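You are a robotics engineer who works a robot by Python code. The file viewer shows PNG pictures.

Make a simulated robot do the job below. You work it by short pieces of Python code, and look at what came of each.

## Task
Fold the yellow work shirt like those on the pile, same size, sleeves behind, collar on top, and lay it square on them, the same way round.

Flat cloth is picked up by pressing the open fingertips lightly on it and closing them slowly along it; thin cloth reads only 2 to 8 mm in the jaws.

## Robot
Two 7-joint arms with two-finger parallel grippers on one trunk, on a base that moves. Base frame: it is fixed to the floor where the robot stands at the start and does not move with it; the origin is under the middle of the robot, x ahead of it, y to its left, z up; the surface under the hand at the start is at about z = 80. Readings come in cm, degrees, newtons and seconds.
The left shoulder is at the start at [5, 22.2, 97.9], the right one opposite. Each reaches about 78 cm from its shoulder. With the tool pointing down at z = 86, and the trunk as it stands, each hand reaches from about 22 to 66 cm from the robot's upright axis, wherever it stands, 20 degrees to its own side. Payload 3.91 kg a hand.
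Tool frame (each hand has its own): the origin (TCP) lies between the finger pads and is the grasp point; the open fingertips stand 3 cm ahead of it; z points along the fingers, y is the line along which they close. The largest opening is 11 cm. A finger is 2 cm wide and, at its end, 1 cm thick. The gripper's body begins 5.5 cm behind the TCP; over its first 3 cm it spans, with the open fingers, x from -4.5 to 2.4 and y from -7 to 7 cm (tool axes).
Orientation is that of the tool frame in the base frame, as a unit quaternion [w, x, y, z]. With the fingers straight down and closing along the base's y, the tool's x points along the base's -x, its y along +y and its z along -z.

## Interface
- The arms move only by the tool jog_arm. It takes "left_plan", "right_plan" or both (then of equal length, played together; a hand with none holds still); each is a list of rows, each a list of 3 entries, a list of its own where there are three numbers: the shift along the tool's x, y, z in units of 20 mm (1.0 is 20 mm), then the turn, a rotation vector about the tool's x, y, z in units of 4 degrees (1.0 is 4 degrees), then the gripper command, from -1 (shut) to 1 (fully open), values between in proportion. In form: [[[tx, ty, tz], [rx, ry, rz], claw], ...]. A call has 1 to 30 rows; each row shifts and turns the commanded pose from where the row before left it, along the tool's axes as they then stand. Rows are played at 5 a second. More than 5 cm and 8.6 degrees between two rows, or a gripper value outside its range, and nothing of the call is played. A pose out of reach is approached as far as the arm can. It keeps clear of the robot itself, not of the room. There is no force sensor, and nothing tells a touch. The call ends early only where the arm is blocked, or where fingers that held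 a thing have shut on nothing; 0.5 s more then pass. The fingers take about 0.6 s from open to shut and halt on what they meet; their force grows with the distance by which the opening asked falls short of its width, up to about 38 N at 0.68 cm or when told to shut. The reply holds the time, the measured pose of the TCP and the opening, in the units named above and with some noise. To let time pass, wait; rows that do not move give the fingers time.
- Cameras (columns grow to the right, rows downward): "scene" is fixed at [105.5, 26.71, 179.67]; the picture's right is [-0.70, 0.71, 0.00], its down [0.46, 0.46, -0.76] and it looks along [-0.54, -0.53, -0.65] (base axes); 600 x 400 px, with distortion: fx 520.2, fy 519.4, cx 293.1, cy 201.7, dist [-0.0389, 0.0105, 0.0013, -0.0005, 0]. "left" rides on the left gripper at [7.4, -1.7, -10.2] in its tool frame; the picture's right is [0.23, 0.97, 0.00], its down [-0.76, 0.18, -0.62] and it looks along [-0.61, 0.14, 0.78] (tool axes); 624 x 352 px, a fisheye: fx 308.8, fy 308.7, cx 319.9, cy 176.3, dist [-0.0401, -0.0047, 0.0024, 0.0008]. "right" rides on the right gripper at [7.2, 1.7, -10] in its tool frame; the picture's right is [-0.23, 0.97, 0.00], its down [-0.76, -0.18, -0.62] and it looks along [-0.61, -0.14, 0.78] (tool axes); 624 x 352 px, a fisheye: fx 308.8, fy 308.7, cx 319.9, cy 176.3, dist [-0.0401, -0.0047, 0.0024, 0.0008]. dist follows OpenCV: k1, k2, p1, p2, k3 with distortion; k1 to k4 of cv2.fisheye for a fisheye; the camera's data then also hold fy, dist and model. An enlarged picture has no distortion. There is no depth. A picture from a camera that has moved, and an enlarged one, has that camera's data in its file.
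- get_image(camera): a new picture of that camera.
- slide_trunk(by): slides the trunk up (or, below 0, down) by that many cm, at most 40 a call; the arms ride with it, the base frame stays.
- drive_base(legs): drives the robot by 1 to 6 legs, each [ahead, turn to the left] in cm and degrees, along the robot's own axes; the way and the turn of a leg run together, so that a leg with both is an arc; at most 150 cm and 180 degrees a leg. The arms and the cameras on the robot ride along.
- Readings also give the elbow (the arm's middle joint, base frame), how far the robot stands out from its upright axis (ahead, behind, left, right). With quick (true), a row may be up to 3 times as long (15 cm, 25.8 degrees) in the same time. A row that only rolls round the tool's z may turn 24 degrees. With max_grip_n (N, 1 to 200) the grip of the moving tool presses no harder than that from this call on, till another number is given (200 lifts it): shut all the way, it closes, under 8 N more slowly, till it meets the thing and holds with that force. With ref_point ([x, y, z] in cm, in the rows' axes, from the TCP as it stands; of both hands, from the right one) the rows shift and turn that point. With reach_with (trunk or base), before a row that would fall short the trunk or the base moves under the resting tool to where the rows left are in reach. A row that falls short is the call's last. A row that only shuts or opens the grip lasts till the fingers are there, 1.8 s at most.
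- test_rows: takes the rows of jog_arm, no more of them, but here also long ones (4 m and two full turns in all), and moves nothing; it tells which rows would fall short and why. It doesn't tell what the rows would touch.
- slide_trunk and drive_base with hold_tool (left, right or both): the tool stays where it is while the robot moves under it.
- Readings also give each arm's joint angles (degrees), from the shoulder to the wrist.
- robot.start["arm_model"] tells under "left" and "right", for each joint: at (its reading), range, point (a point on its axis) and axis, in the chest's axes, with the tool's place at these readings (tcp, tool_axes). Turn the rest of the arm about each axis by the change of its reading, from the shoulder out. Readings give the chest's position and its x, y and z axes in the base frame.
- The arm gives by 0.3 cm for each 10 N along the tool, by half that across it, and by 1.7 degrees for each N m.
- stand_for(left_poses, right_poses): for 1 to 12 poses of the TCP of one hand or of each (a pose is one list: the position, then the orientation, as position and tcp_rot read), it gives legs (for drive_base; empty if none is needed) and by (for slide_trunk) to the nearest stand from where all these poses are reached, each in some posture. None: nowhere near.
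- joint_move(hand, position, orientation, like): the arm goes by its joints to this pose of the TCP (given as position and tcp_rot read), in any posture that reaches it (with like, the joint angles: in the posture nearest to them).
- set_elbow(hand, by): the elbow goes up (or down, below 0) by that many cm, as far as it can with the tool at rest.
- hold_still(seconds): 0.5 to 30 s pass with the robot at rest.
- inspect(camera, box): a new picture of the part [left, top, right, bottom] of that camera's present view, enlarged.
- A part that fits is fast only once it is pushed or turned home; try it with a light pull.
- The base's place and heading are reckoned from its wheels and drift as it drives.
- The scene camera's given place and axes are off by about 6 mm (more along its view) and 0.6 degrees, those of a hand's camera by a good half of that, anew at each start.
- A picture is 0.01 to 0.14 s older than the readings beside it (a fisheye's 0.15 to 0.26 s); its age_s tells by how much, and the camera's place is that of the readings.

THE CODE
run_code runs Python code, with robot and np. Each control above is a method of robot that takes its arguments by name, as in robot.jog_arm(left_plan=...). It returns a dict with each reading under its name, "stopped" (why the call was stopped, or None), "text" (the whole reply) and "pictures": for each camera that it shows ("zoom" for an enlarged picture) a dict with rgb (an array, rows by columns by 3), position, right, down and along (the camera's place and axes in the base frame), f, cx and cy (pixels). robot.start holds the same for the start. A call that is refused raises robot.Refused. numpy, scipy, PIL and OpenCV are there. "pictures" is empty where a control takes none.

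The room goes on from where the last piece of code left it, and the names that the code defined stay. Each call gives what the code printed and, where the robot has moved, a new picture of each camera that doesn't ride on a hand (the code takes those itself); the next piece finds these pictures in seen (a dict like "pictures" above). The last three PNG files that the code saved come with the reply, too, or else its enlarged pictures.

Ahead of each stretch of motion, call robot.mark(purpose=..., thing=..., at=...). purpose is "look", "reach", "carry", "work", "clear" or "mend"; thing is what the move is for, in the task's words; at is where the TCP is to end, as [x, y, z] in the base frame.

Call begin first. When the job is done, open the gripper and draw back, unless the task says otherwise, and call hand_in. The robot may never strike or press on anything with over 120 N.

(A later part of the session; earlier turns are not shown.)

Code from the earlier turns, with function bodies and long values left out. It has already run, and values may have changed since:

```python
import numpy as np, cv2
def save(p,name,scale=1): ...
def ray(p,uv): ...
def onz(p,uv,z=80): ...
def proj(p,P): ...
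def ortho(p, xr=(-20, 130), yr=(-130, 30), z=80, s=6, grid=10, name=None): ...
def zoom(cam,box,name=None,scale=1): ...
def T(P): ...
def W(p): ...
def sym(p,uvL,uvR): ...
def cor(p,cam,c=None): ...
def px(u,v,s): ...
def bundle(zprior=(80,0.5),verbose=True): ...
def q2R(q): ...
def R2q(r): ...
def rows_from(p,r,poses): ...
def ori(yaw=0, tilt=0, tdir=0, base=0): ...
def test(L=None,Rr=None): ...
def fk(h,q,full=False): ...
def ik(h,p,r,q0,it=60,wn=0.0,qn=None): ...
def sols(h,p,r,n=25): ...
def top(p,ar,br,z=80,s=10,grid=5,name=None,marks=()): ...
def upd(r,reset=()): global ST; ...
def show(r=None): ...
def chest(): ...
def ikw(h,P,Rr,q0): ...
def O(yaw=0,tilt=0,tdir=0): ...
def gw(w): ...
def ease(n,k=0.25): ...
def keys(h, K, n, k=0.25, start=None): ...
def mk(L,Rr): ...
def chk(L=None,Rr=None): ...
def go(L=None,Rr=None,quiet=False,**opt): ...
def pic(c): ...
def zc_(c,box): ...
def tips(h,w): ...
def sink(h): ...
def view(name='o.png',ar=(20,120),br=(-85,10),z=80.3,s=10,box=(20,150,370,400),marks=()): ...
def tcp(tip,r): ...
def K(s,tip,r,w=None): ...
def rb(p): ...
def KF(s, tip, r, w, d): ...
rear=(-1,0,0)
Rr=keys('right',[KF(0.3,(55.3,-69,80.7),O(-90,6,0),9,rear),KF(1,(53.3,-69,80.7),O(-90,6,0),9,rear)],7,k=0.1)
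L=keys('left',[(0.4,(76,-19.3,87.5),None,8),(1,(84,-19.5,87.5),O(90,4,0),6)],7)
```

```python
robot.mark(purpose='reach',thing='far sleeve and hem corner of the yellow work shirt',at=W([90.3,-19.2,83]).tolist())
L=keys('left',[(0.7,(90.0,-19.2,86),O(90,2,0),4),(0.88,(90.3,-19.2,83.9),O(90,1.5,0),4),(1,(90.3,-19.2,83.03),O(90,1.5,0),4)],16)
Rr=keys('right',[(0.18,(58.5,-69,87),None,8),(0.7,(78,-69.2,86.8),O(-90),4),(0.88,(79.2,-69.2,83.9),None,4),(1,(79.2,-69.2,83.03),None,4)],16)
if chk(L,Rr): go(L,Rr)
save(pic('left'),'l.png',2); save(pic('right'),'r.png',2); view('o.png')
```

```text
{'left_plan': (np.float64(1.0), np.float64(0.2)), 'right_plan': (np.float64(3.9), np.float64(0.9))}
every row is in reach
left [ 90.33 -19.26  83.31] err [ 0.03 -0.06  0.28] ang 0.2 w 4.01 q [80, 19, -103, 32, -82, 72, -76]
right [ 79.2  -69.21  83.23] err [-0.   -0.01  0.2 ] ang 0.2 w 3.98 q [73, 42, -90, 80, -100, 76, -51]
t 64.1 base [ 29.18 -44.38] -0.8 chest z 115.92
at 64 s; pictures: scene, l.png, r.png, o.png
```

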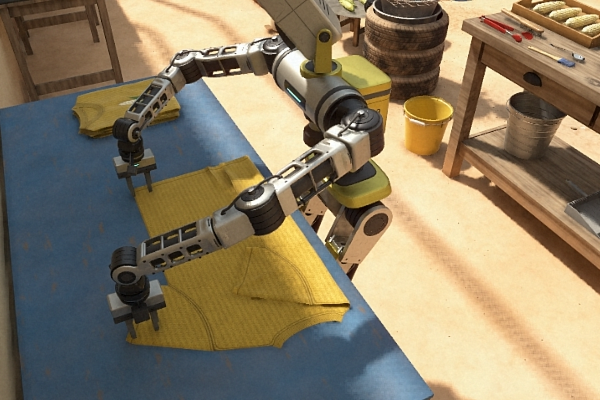

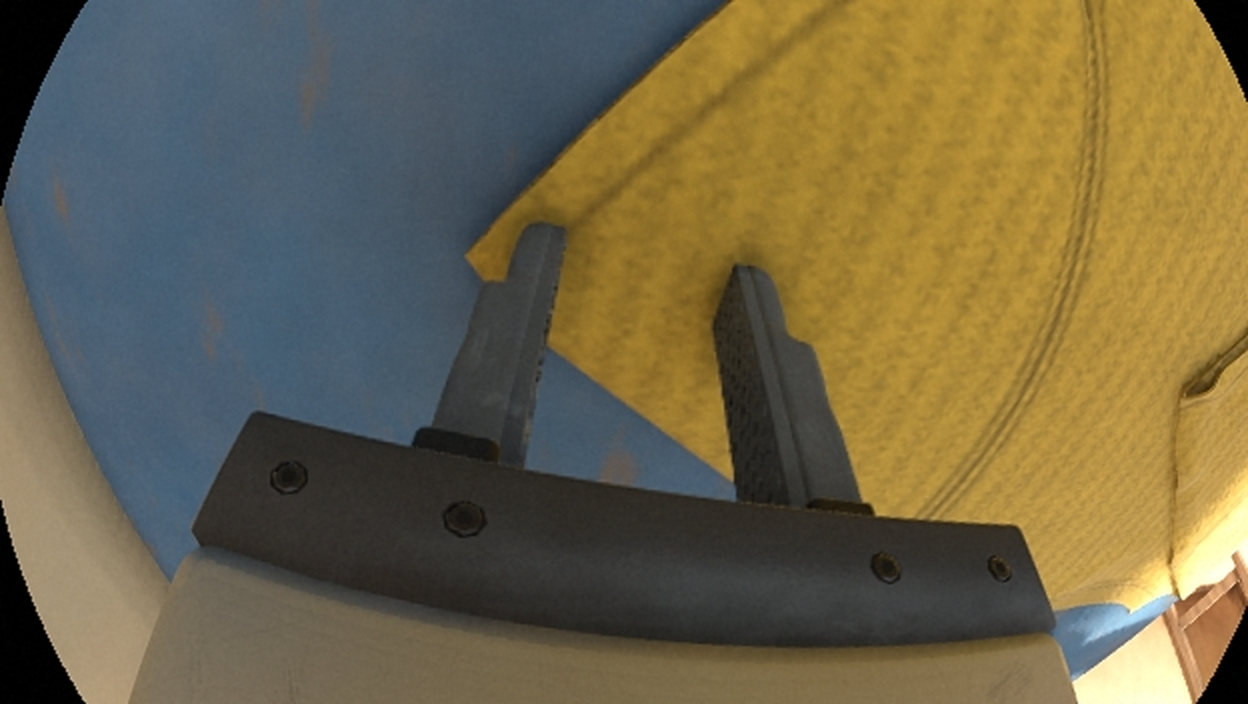

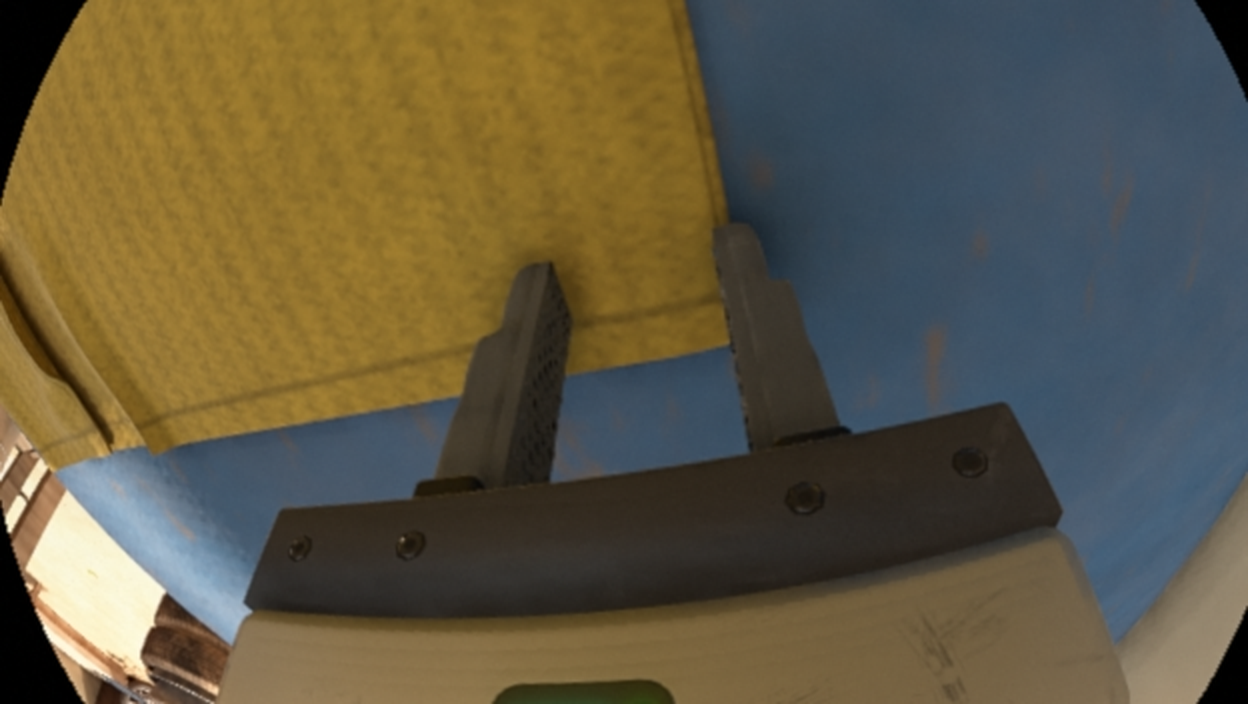

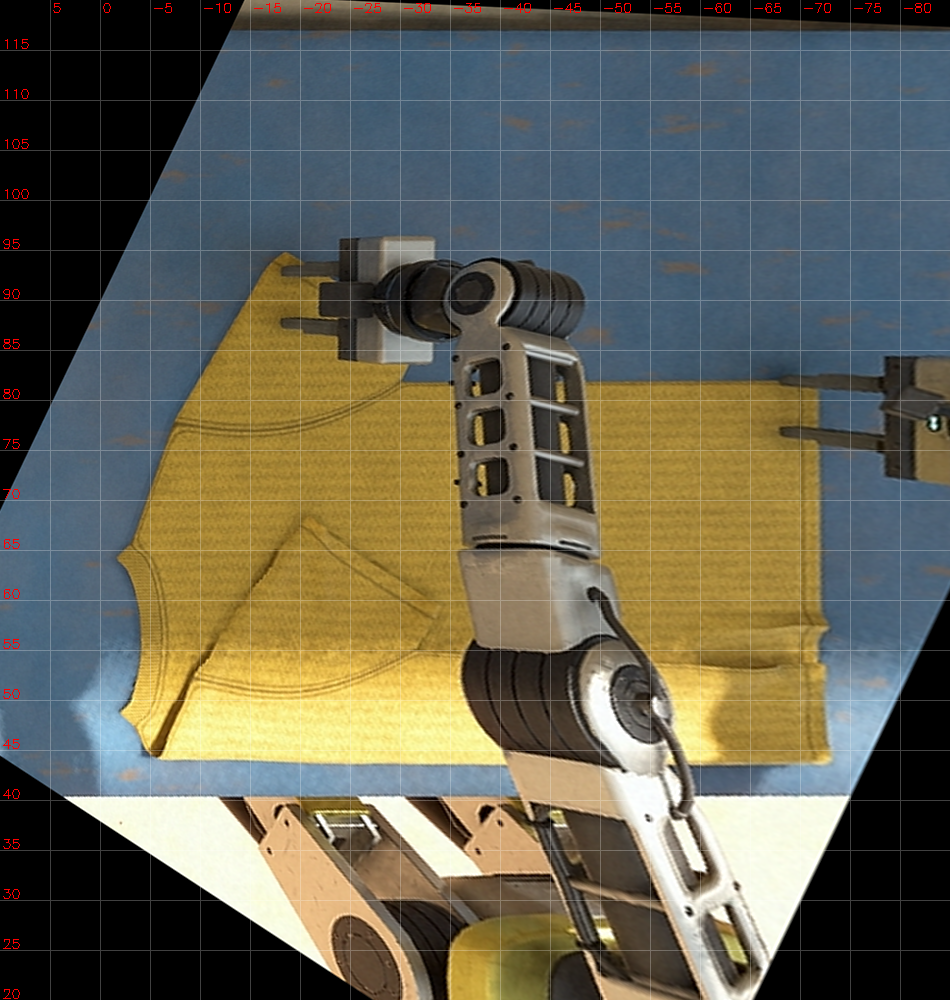

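```python
robot.mark(purpose='work',thing='far side of the yellow work shirt',at=W([88.6,-19.2,83]).tolist())
L=keys('left',[(1,(88.6,-19.2,83.03),O(90,1,0),0)],8,k=0); Rr=keys('right',[(1,(78.1,-69.2,83.03),None,0)],8,k=0)
go(L+L[-1:],Rr+Rr[-1:])
save(pic('left'),'l.png',2); save(pic('right'),'r.png',2); view('o.png')
```

```text
left [ 88.71 -19.29  83.28] err [ 0.11 -0.09  0.25] ang 0.4 w 0.41 q [81, 24, -104, 44, -83, 70, -70]
right [ 78.12 -69.18  83.23] err [0.02 0.02 0.2 ] ang 0.5 w 0.5 q [73, 44, -90, 84, -101, 76, -49]
t 65.9 base [ 29.18 -44.38] -0.8 chest z 115.9
at 66 s; pictures: scene, l.png, r.png, o.png
```

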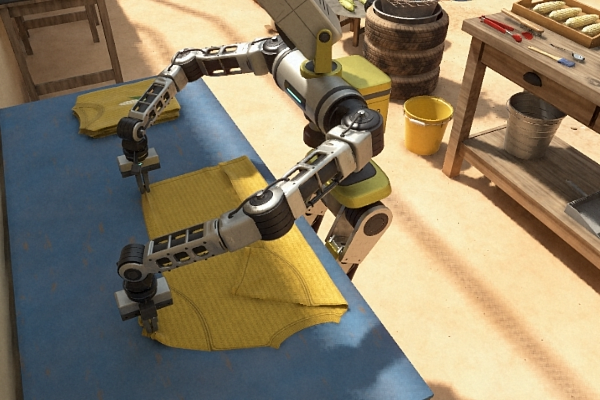

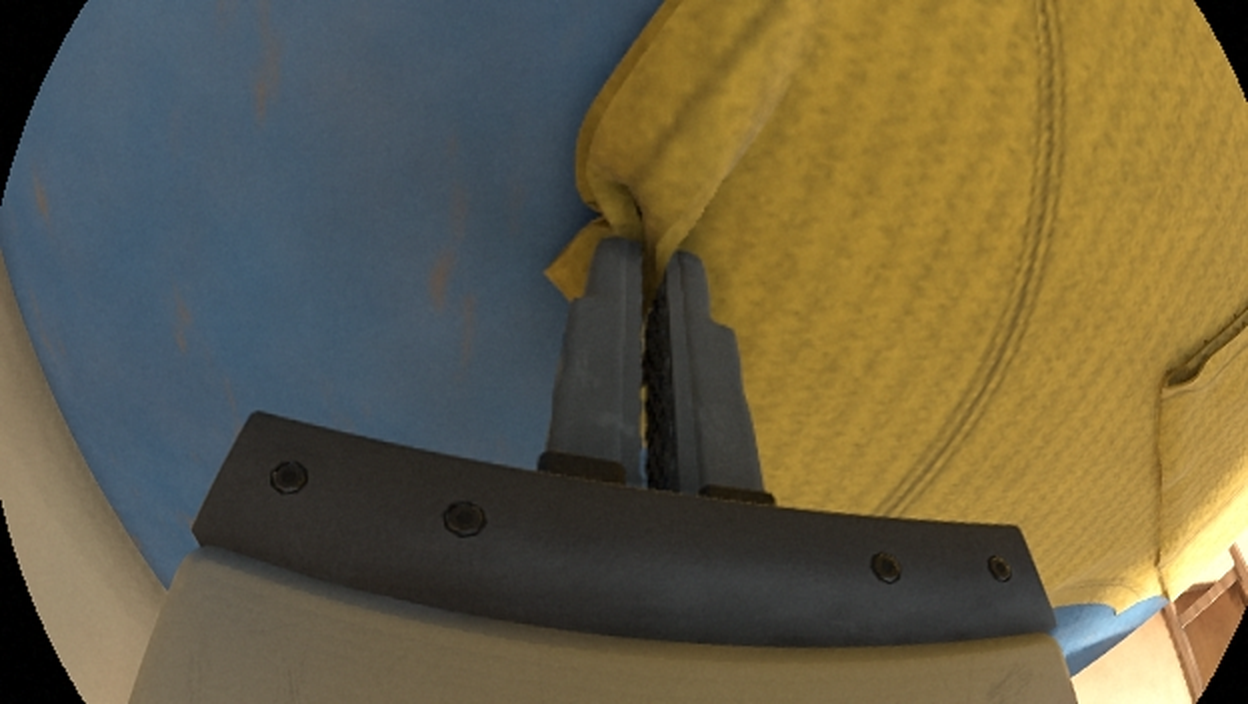

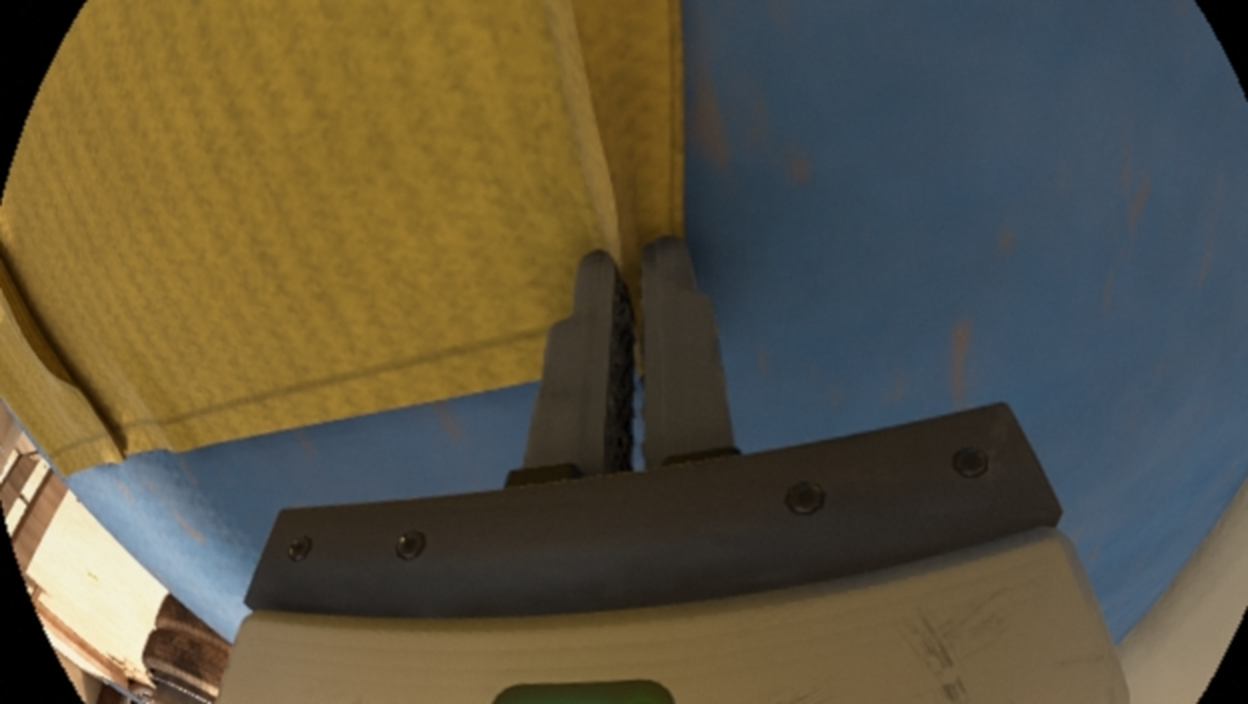

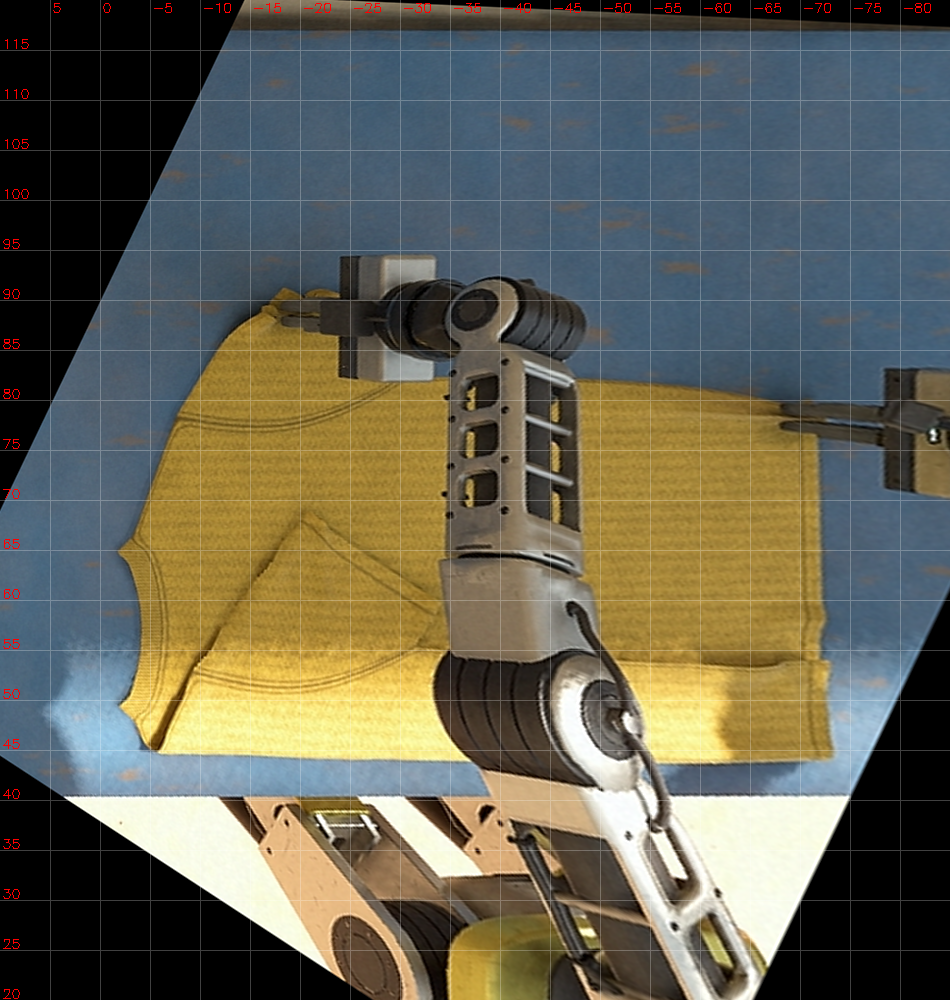

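```python
robot.mark(purpose='work',thing='far side of the yellow work shirt',at=W([56.6,-19.2,85.4]).tolist())
def arc(c,r,ph): return (c+r*np.cos(np.radians(ph)),80.5+r*np.sin(np.radians(ph)))
def KA(s,c,r,ph,b,o): a_,z_=arc(c,r,ph); return K(s,(a_,b,z_),o)
L=keys('left',[KA(.2,71.8,16.0,32,-19.2,O(90,3,0)),KA(.4,71.8,15.2,66,-19.2,O(90,3,0)),KA(.6,71.8,14.6,104,-19.2,O(90,3,0)),KA(.8,71.8,14.6,141,-19.2,O(90,3,0)),K(1,(56.7,-19.2,82.4),O(90,3,0))],28,k=0.15)
Rr=keys('right',[KA(.2,71.6,6.2,32,-69.2,O(-90,3,0)),KA(.4,71.6,6.2,66,-69.2,O(-90,7,0)),KA(.6,71.6,6.1,104,-69.2,O(-90,11,0)),KA(.8,71.6,5.8,138,-69.2,O(-90,14,0)),K(1,(66.5,-69.2,82.0),O(-90,15,0))],28,k=0.15)
if chk(L,Rr): go(L,Rr)
save(zc_('scene',[170,215,365,345]),'z1.png',2); save(pic('right'),'r.png',2); view('o.png')
```

```text
{'left_plan': (np.float64(2.1), np.float64(0.4)), 'right_plan': (np.float64(0.9), np.float64(0.8))}
every row is in reach
left [ 56.61 -19.2   85.33] err [ 0.07  0.   -0.07] ang 0.3 w 0.41 q [90, 72, -120, 139, -117, 70, -18]
right [ 65.68 -69.17  84.91] err [-0.04  0.03  0.01] ang 0.2 w 0.5 q [70, 66, -95, 127, -126, 70, -22]
t 72.0 base [ 29.18 -44.38] -0.8 chest z 115.77
at 72 s; pictures: scene, z1.png, r.png, o.png
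```

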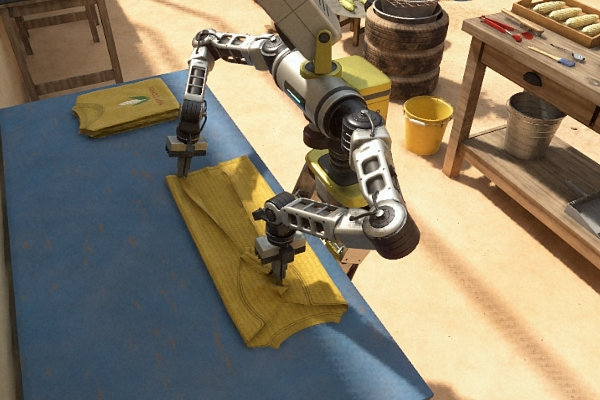

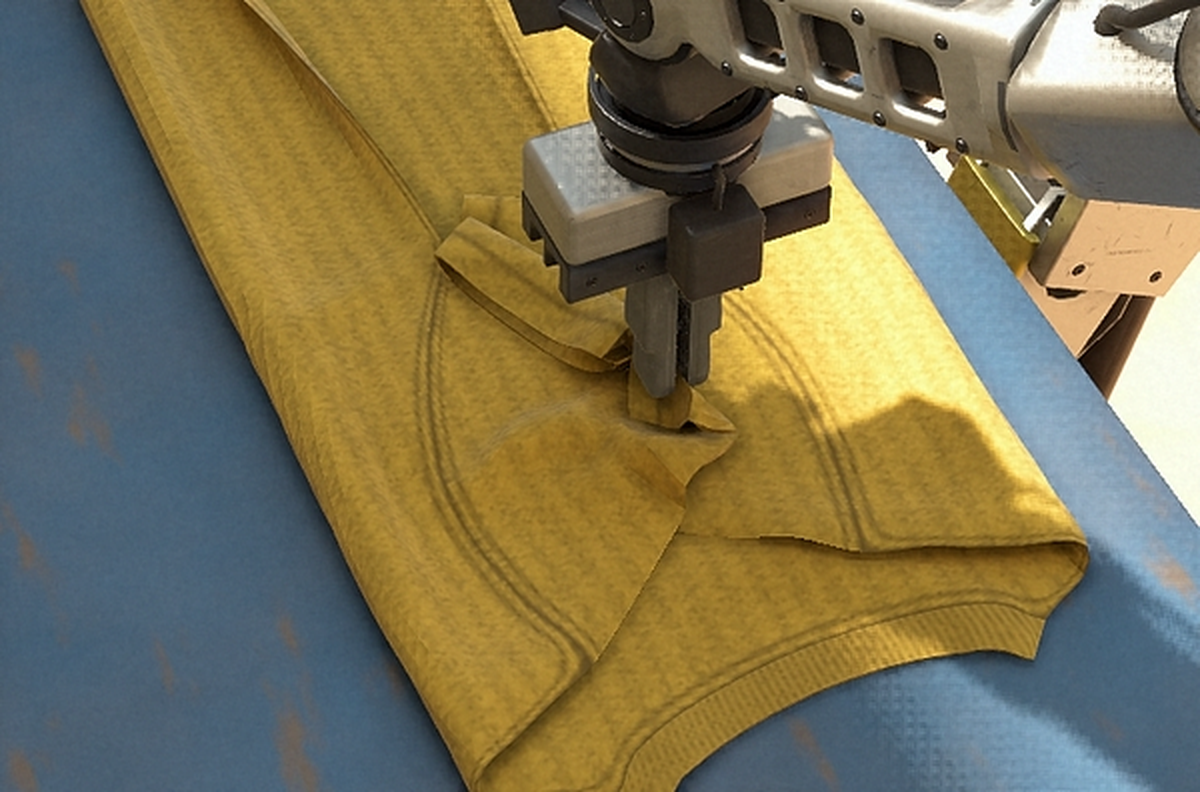

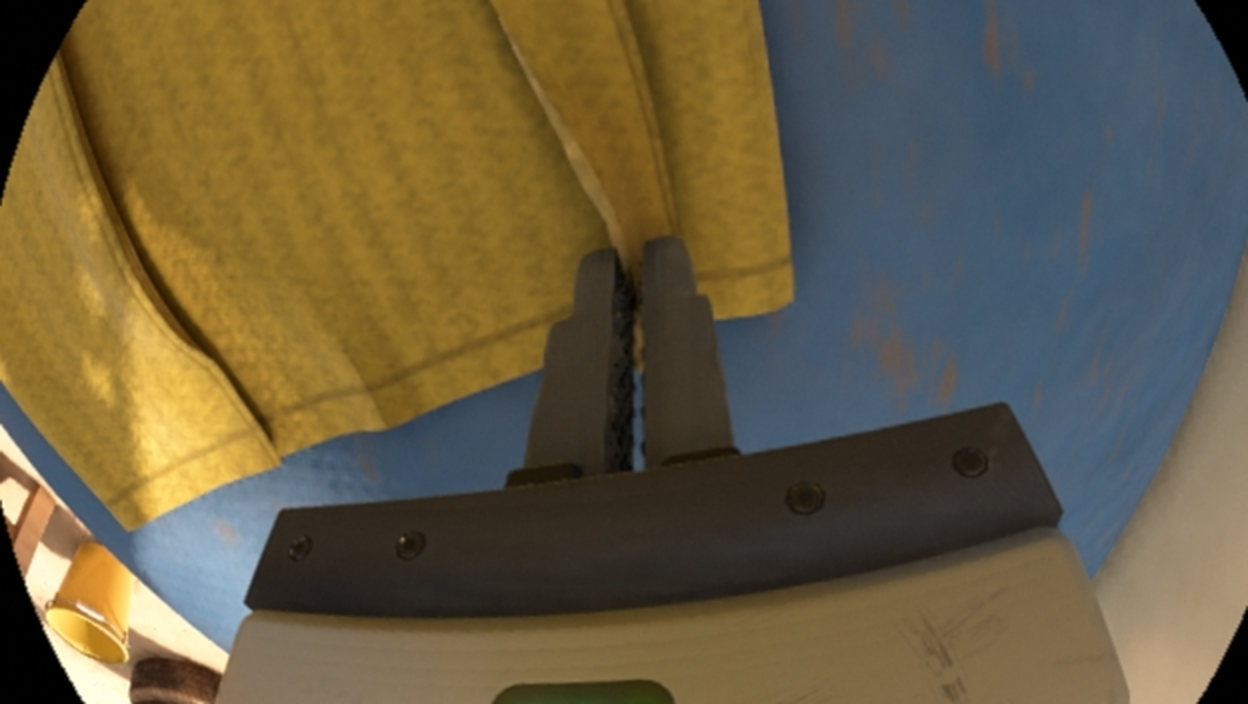

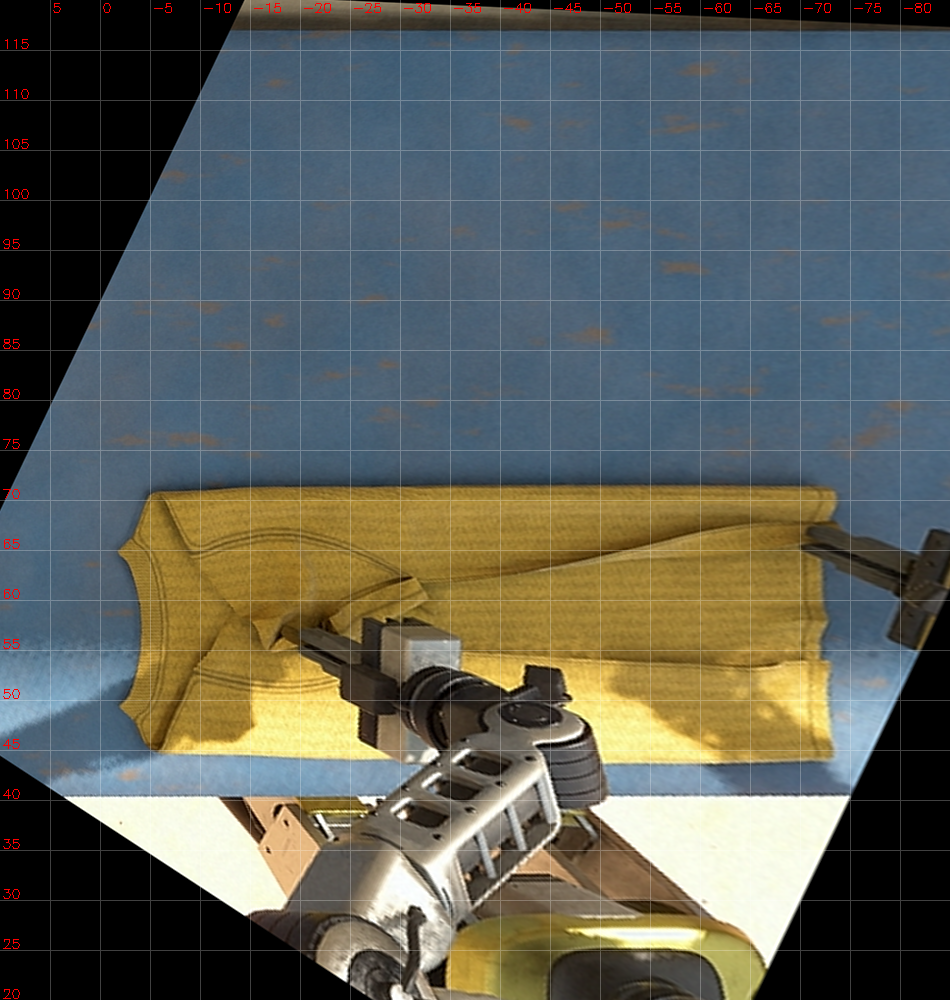

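```python
far=(1,0,0)
robot.mark(purpose='work',thing='curled edge of the far flap',at=W([46,-19.4,86]).tolist())
L=keys('left',[KF(0.22,(60.8,-19.4,82.6),O(90,3,180),8,far),KF(0.32,(60.8,-19.4,82.1),O(90,5,180),8,far),KF(0.66,(54,-19.4,81.9),O(90,16,180),7,far),KF(1,(47.8,-19.4,81.8),O(90,28,180),6,far)],20,k=0.08)
Rr=keys('right',[KF(0.22,(69.3,-69.2,82.5),O(-90,3,0),7,far),KF(0.32,(69.3,-69.2,81.8),O(-90,3,180),8,far),KF(0.66,(65,-69.2,81.5),O(-90,8,180),8,far),KF(1,(60,-69.2,81.5),O(-90,10,180),8,far)],20,k=0.08)
if chk(L,Rr): go(L,Rr)
save(zc_('scene',[170,215,365,345]),'z1.png',2); save(pic('right'),'r.png',2); view('o.png')
```

```text
{'left_plan': (np.float64(1.2), np.float64(1.9)), 'right_plan': (np.float64(0.8), np.float64(3.2))}
every row is in reach
left [ 46.61 -19.4   85.81] err [ 0.05  0.   -0.05] ang 0.2 w 6.14 q [88, 70, -123, 137, -90, 78, -25]
right [ 56.52 -69.22  85.16] err [-0.06 -0.02  0.01] ang 0.2 w 7.99 q [71, 68, -97, 129, -102, 81, -28]
t 76.7 base [ 29.18 -44.38] -0.8 chest z 115.97
at 77 s; pictures: scene, z1.png, r.png, o.png
```

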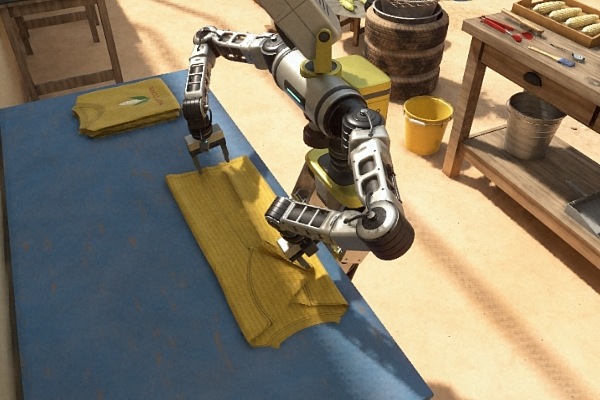

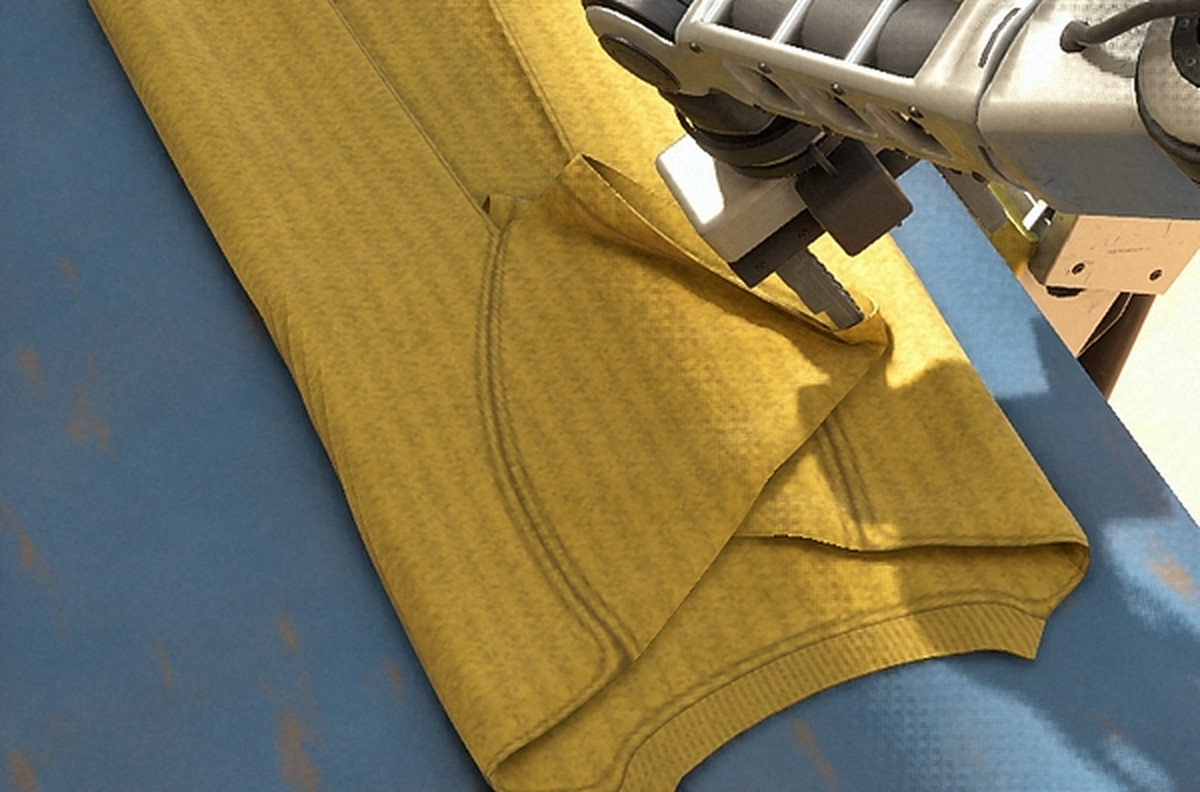

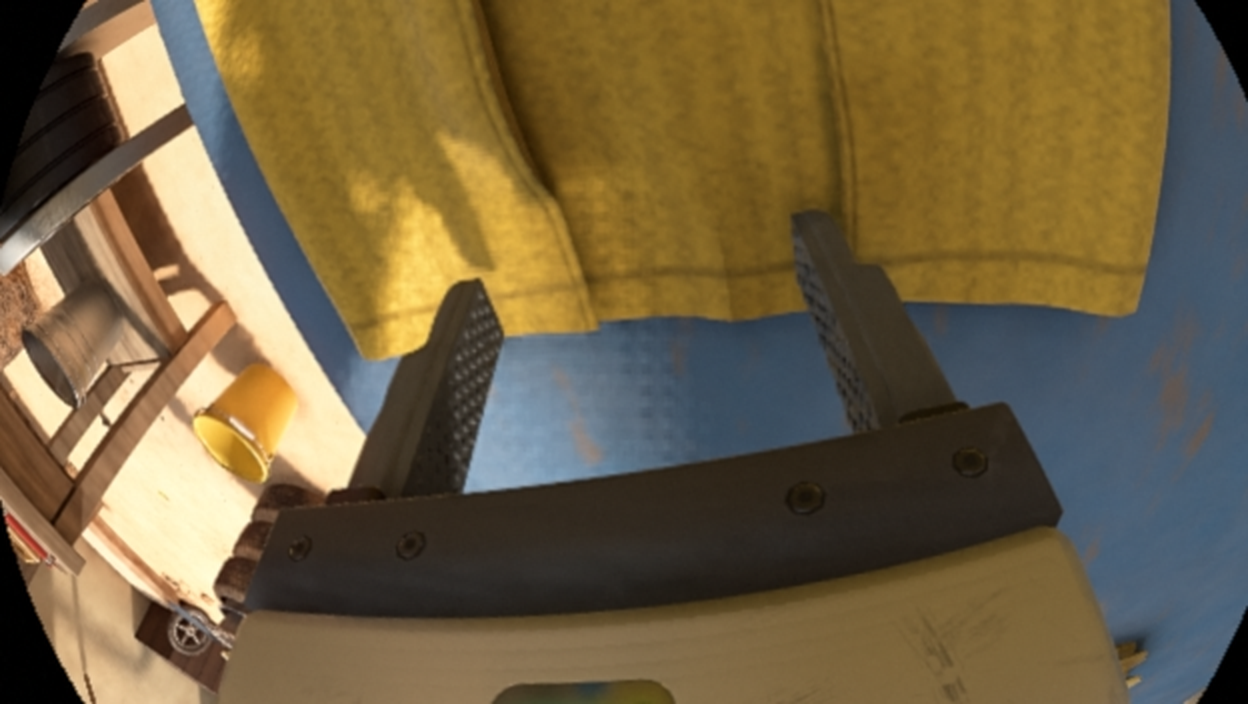

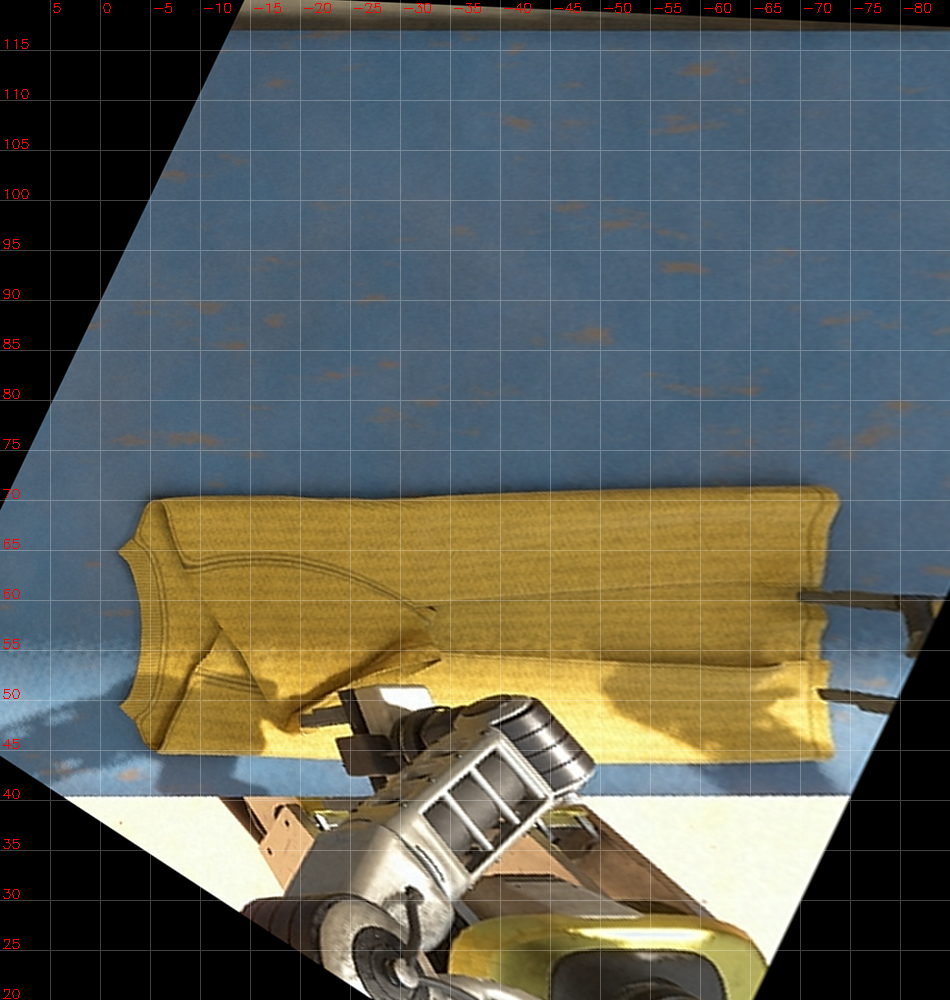

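```python
show()
save(pic('left'),'l.png',2); save(zc_('scene',[270,240,330,300]),'z1.png',2)
p=zc_('scene',[150,140,360,360]); top(p,(38,78),(-78,3),z=81,s=14,name='o.png')
```

```text
left [ 46.61 -19.4   85.81] err [ 0.05  0.   -0.05] ang 0.2 w 6.14 q [88, 70, -123, 137, -90, 78, -25]
right [ 56.52 -69.22  85.16] err [-0.06 -0.02  0.01] ang 0.2 w 7.99 q [71, 68, -97, 129, -102, 81, -28]
t 76.7 base [ 29.18 -44.38] -0.8 chest z 115.97
at 77 s; pictures: l.png, z1.png, o.png
```

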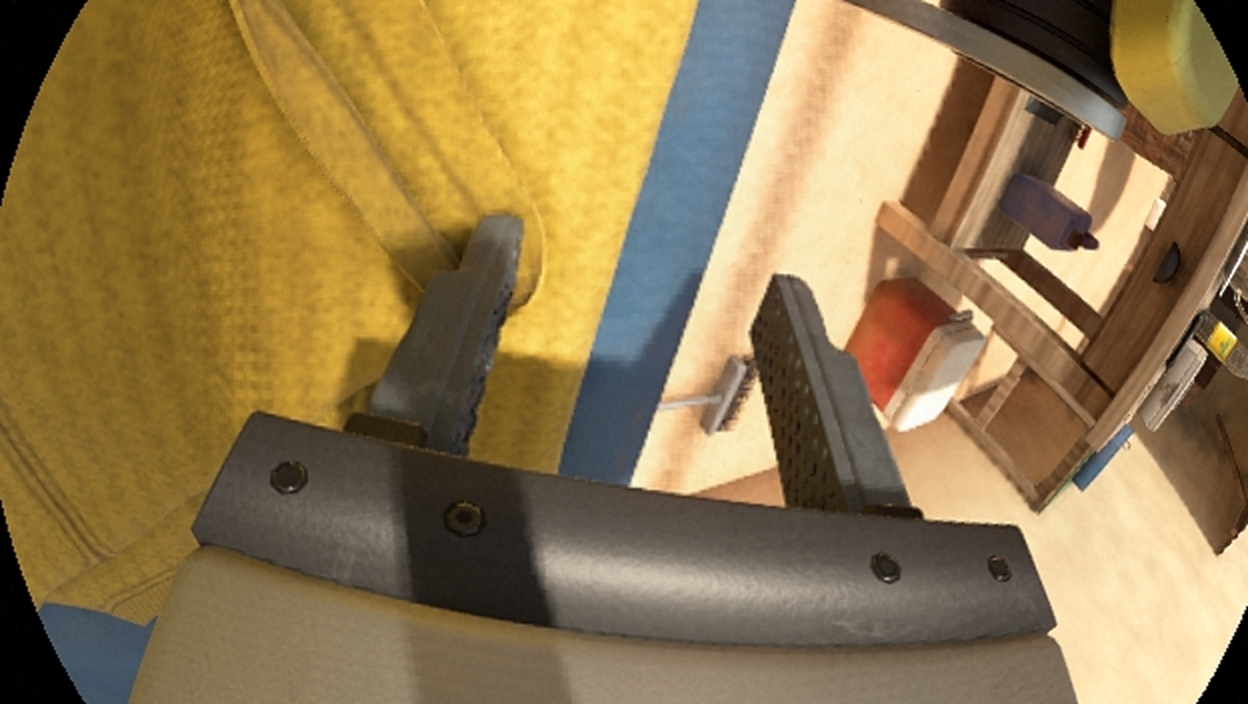

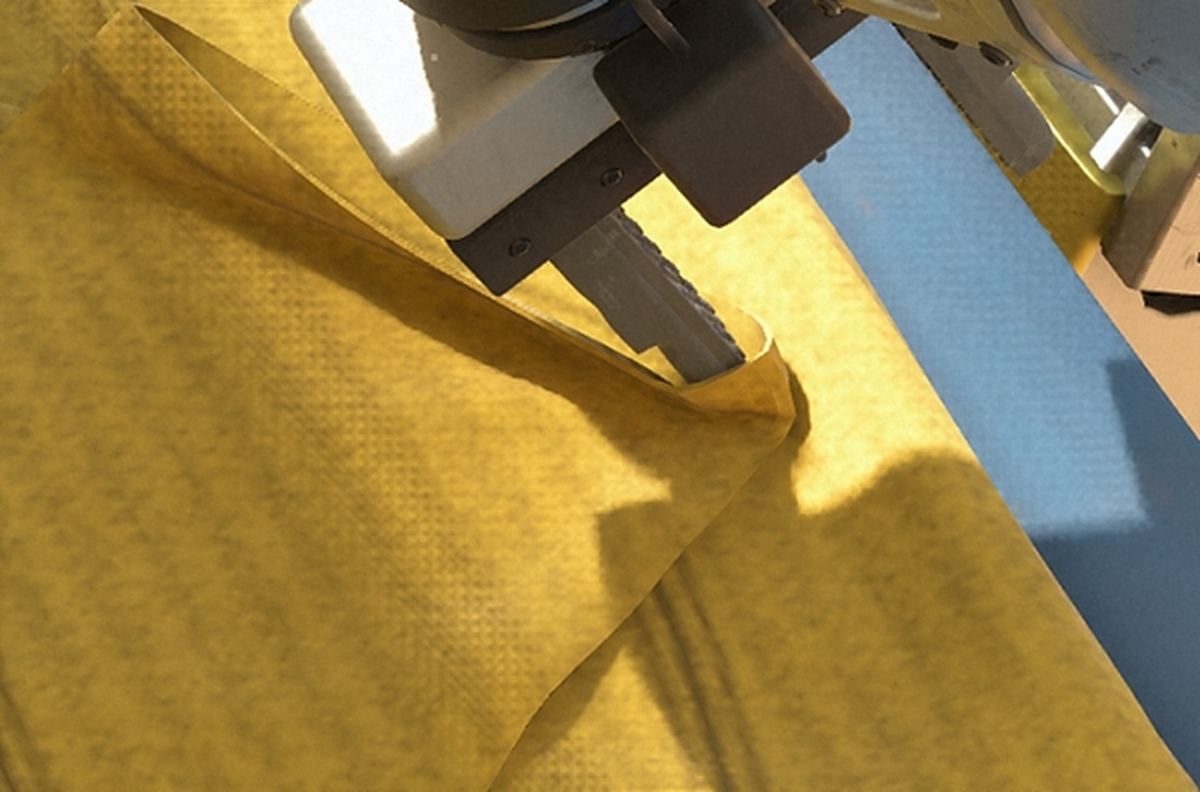

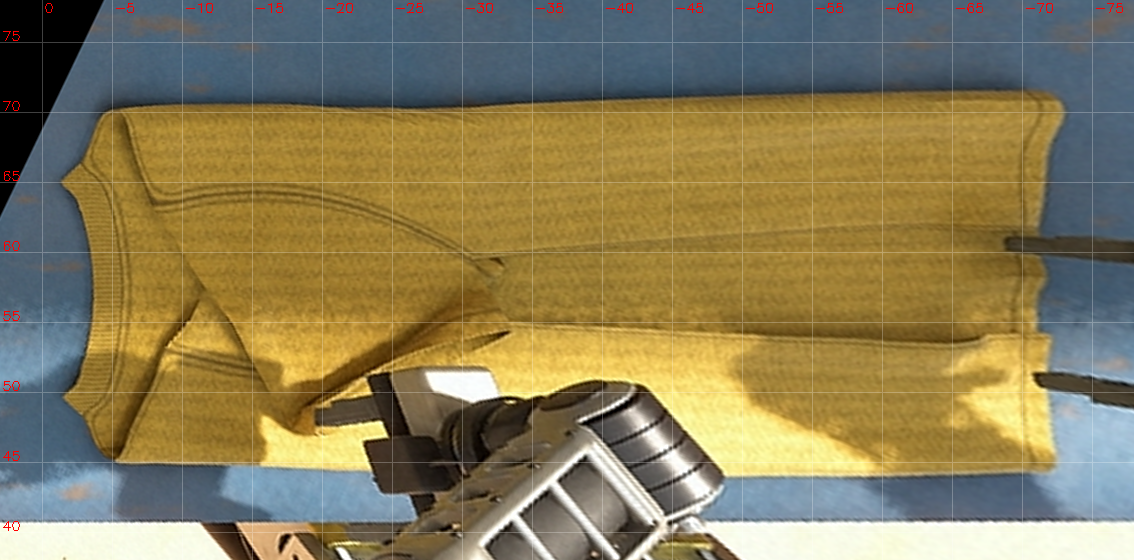

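```python
robot.mark(purpose='mend',thing='far fold of the yellow work shirt',at=W([65.5,-19.5,83.9]).tolist())
L=keys('left',[(0.2,(47.6,-20.0,90),O(88,26,180),6),(0.55,(58,-19.5,90),O(45,10,180),9),(0.85,(65.3,-19.5,86),O(0),11),(1,(65.5,-19.5,83.9),O(0),11)],20,k=0.12)
Rr=keys('right',[(0.2,(57,-69.2,88),None,8),(0.9,(67,-70,90),O(0),5),(1,None,None,5)],20,k=0.12)
if chk(L,Rr): go(L,Rr)
save(pic('left'),'l.png',2)
def strip(name='o.png'):
    p=zc_('scene',[150,140,370,370]); top(p,(36,80),(-78,5),z=81,s=14,name=name); return p
p=strip(); save(p,'z1.png',2)
```

```text
{'left_plan': (np.float64(2.0), np.float64(8.4)), 'right_plan': (np.float64(1.1), np.float64(7.1))}
every row is in reach
left [ 65.53 -19.49  83.89] err [ 0.03  0.01 -0.01] ang 0.3 w 10.84 q [90, 59, -117, 117, -103, 66, -119]
right [ 66.88 -70.02  90.  ] err [-0.12 -0.02  0.  ] ang 0.1 w 4.99 q [81, 63, -93, 117, -99, 82, -125]
t 81.4 base [ 29.18 -44.38] -0.8 chest z 115.86
at 81 s; pictures: scene, l.png, o.png, z1.png
```

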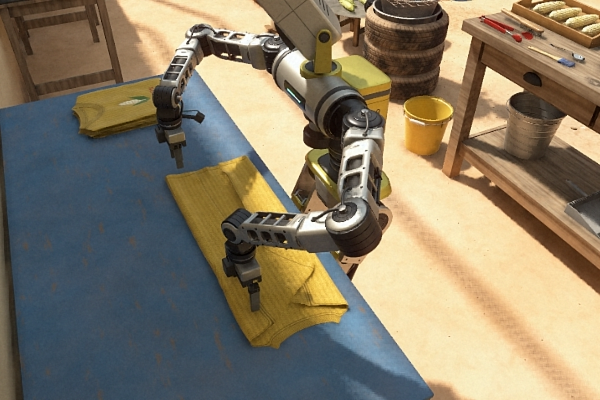

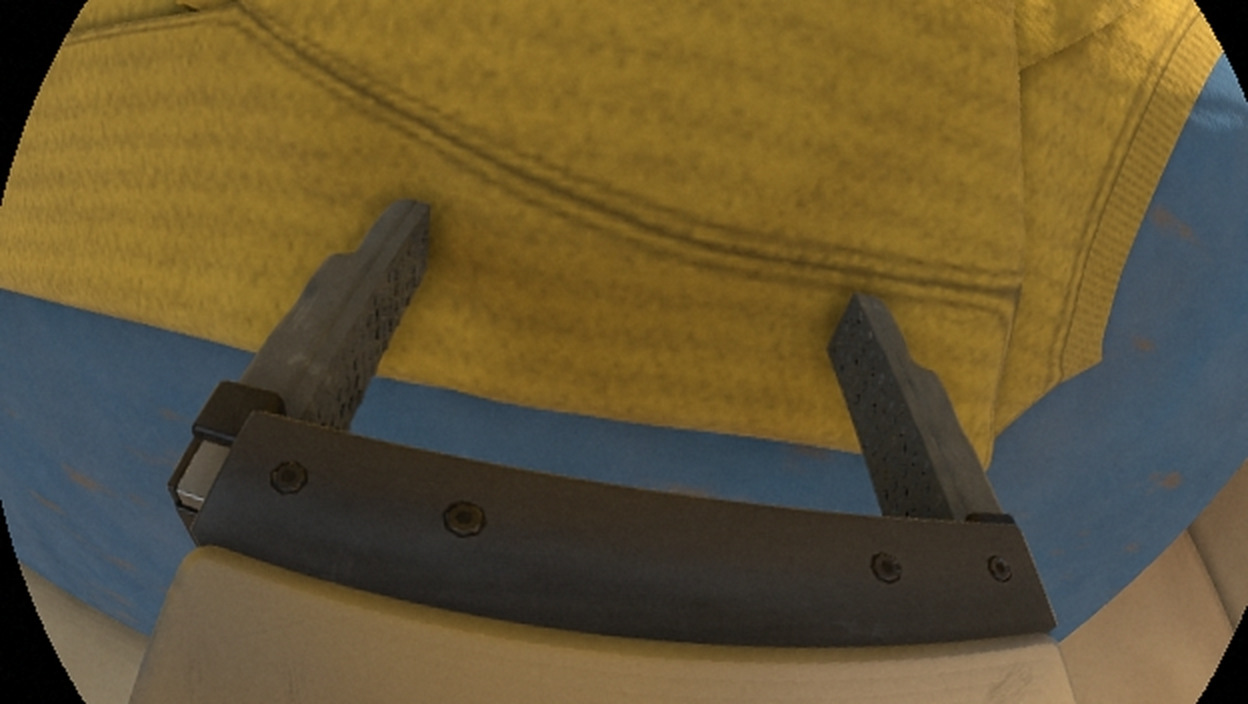

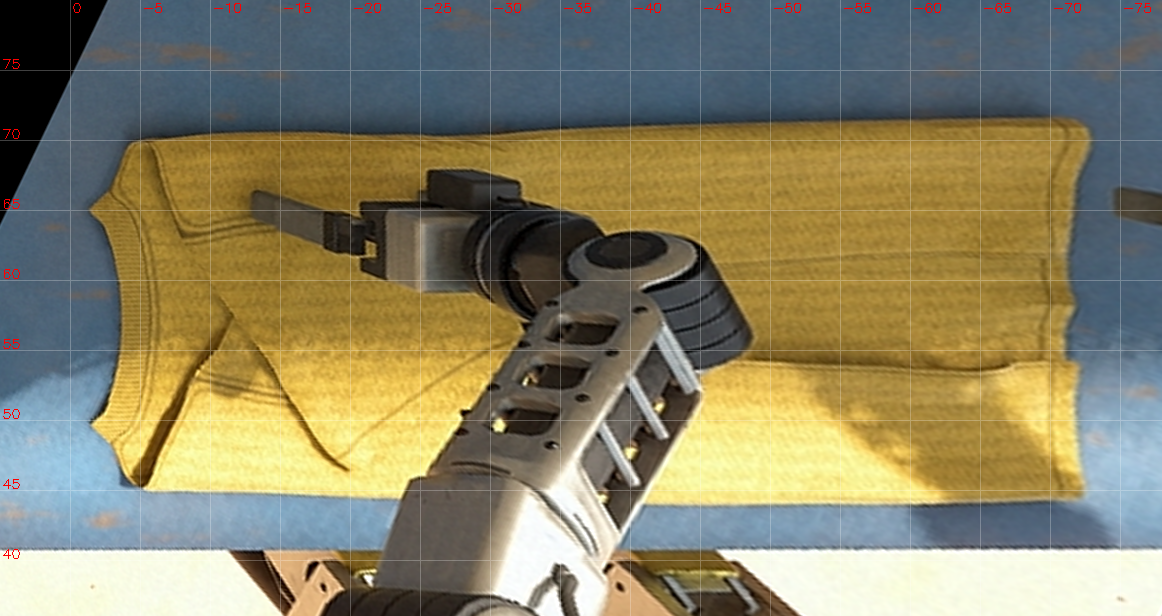

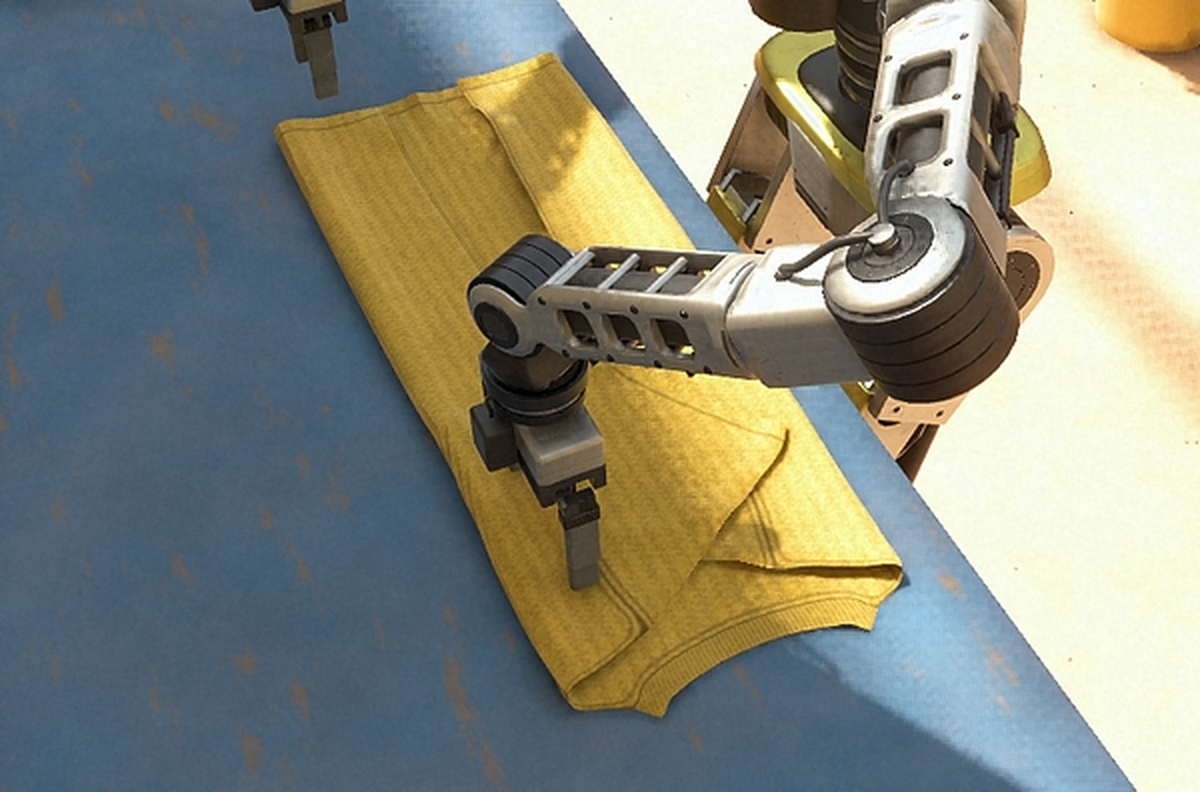

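```python
robot.mark(purpose='mend',thing='far fold of the yellow work shirt',at=W([68.3,-19.5,83.9]).tolist())
go(keys('left',[(1,(68.3,-19.5,83.9),None,None)],6,k=0.1))
p=strip(); save(p,'z1.png',2); save(pic('left'),'l.png',2)
```

```text
left [ 68.3  -19.5   83.89] err [-0.   -0.   -0.01] ang 0.4 w 10.84 q [90, 56, -116, 111, -100, 66, -123]
right [ 66.87 -70.01  90.01] err [-0.13 -0.01  0.01] ang 0.1 w 4.99 q [81, 63, -93, 117, -99, 82, -125]
t 82.8 base [ 29.18 -44.38] -0.8 chest z 115.86
at 83 s; pictures: scene, o.png, z1.png, l.png
```

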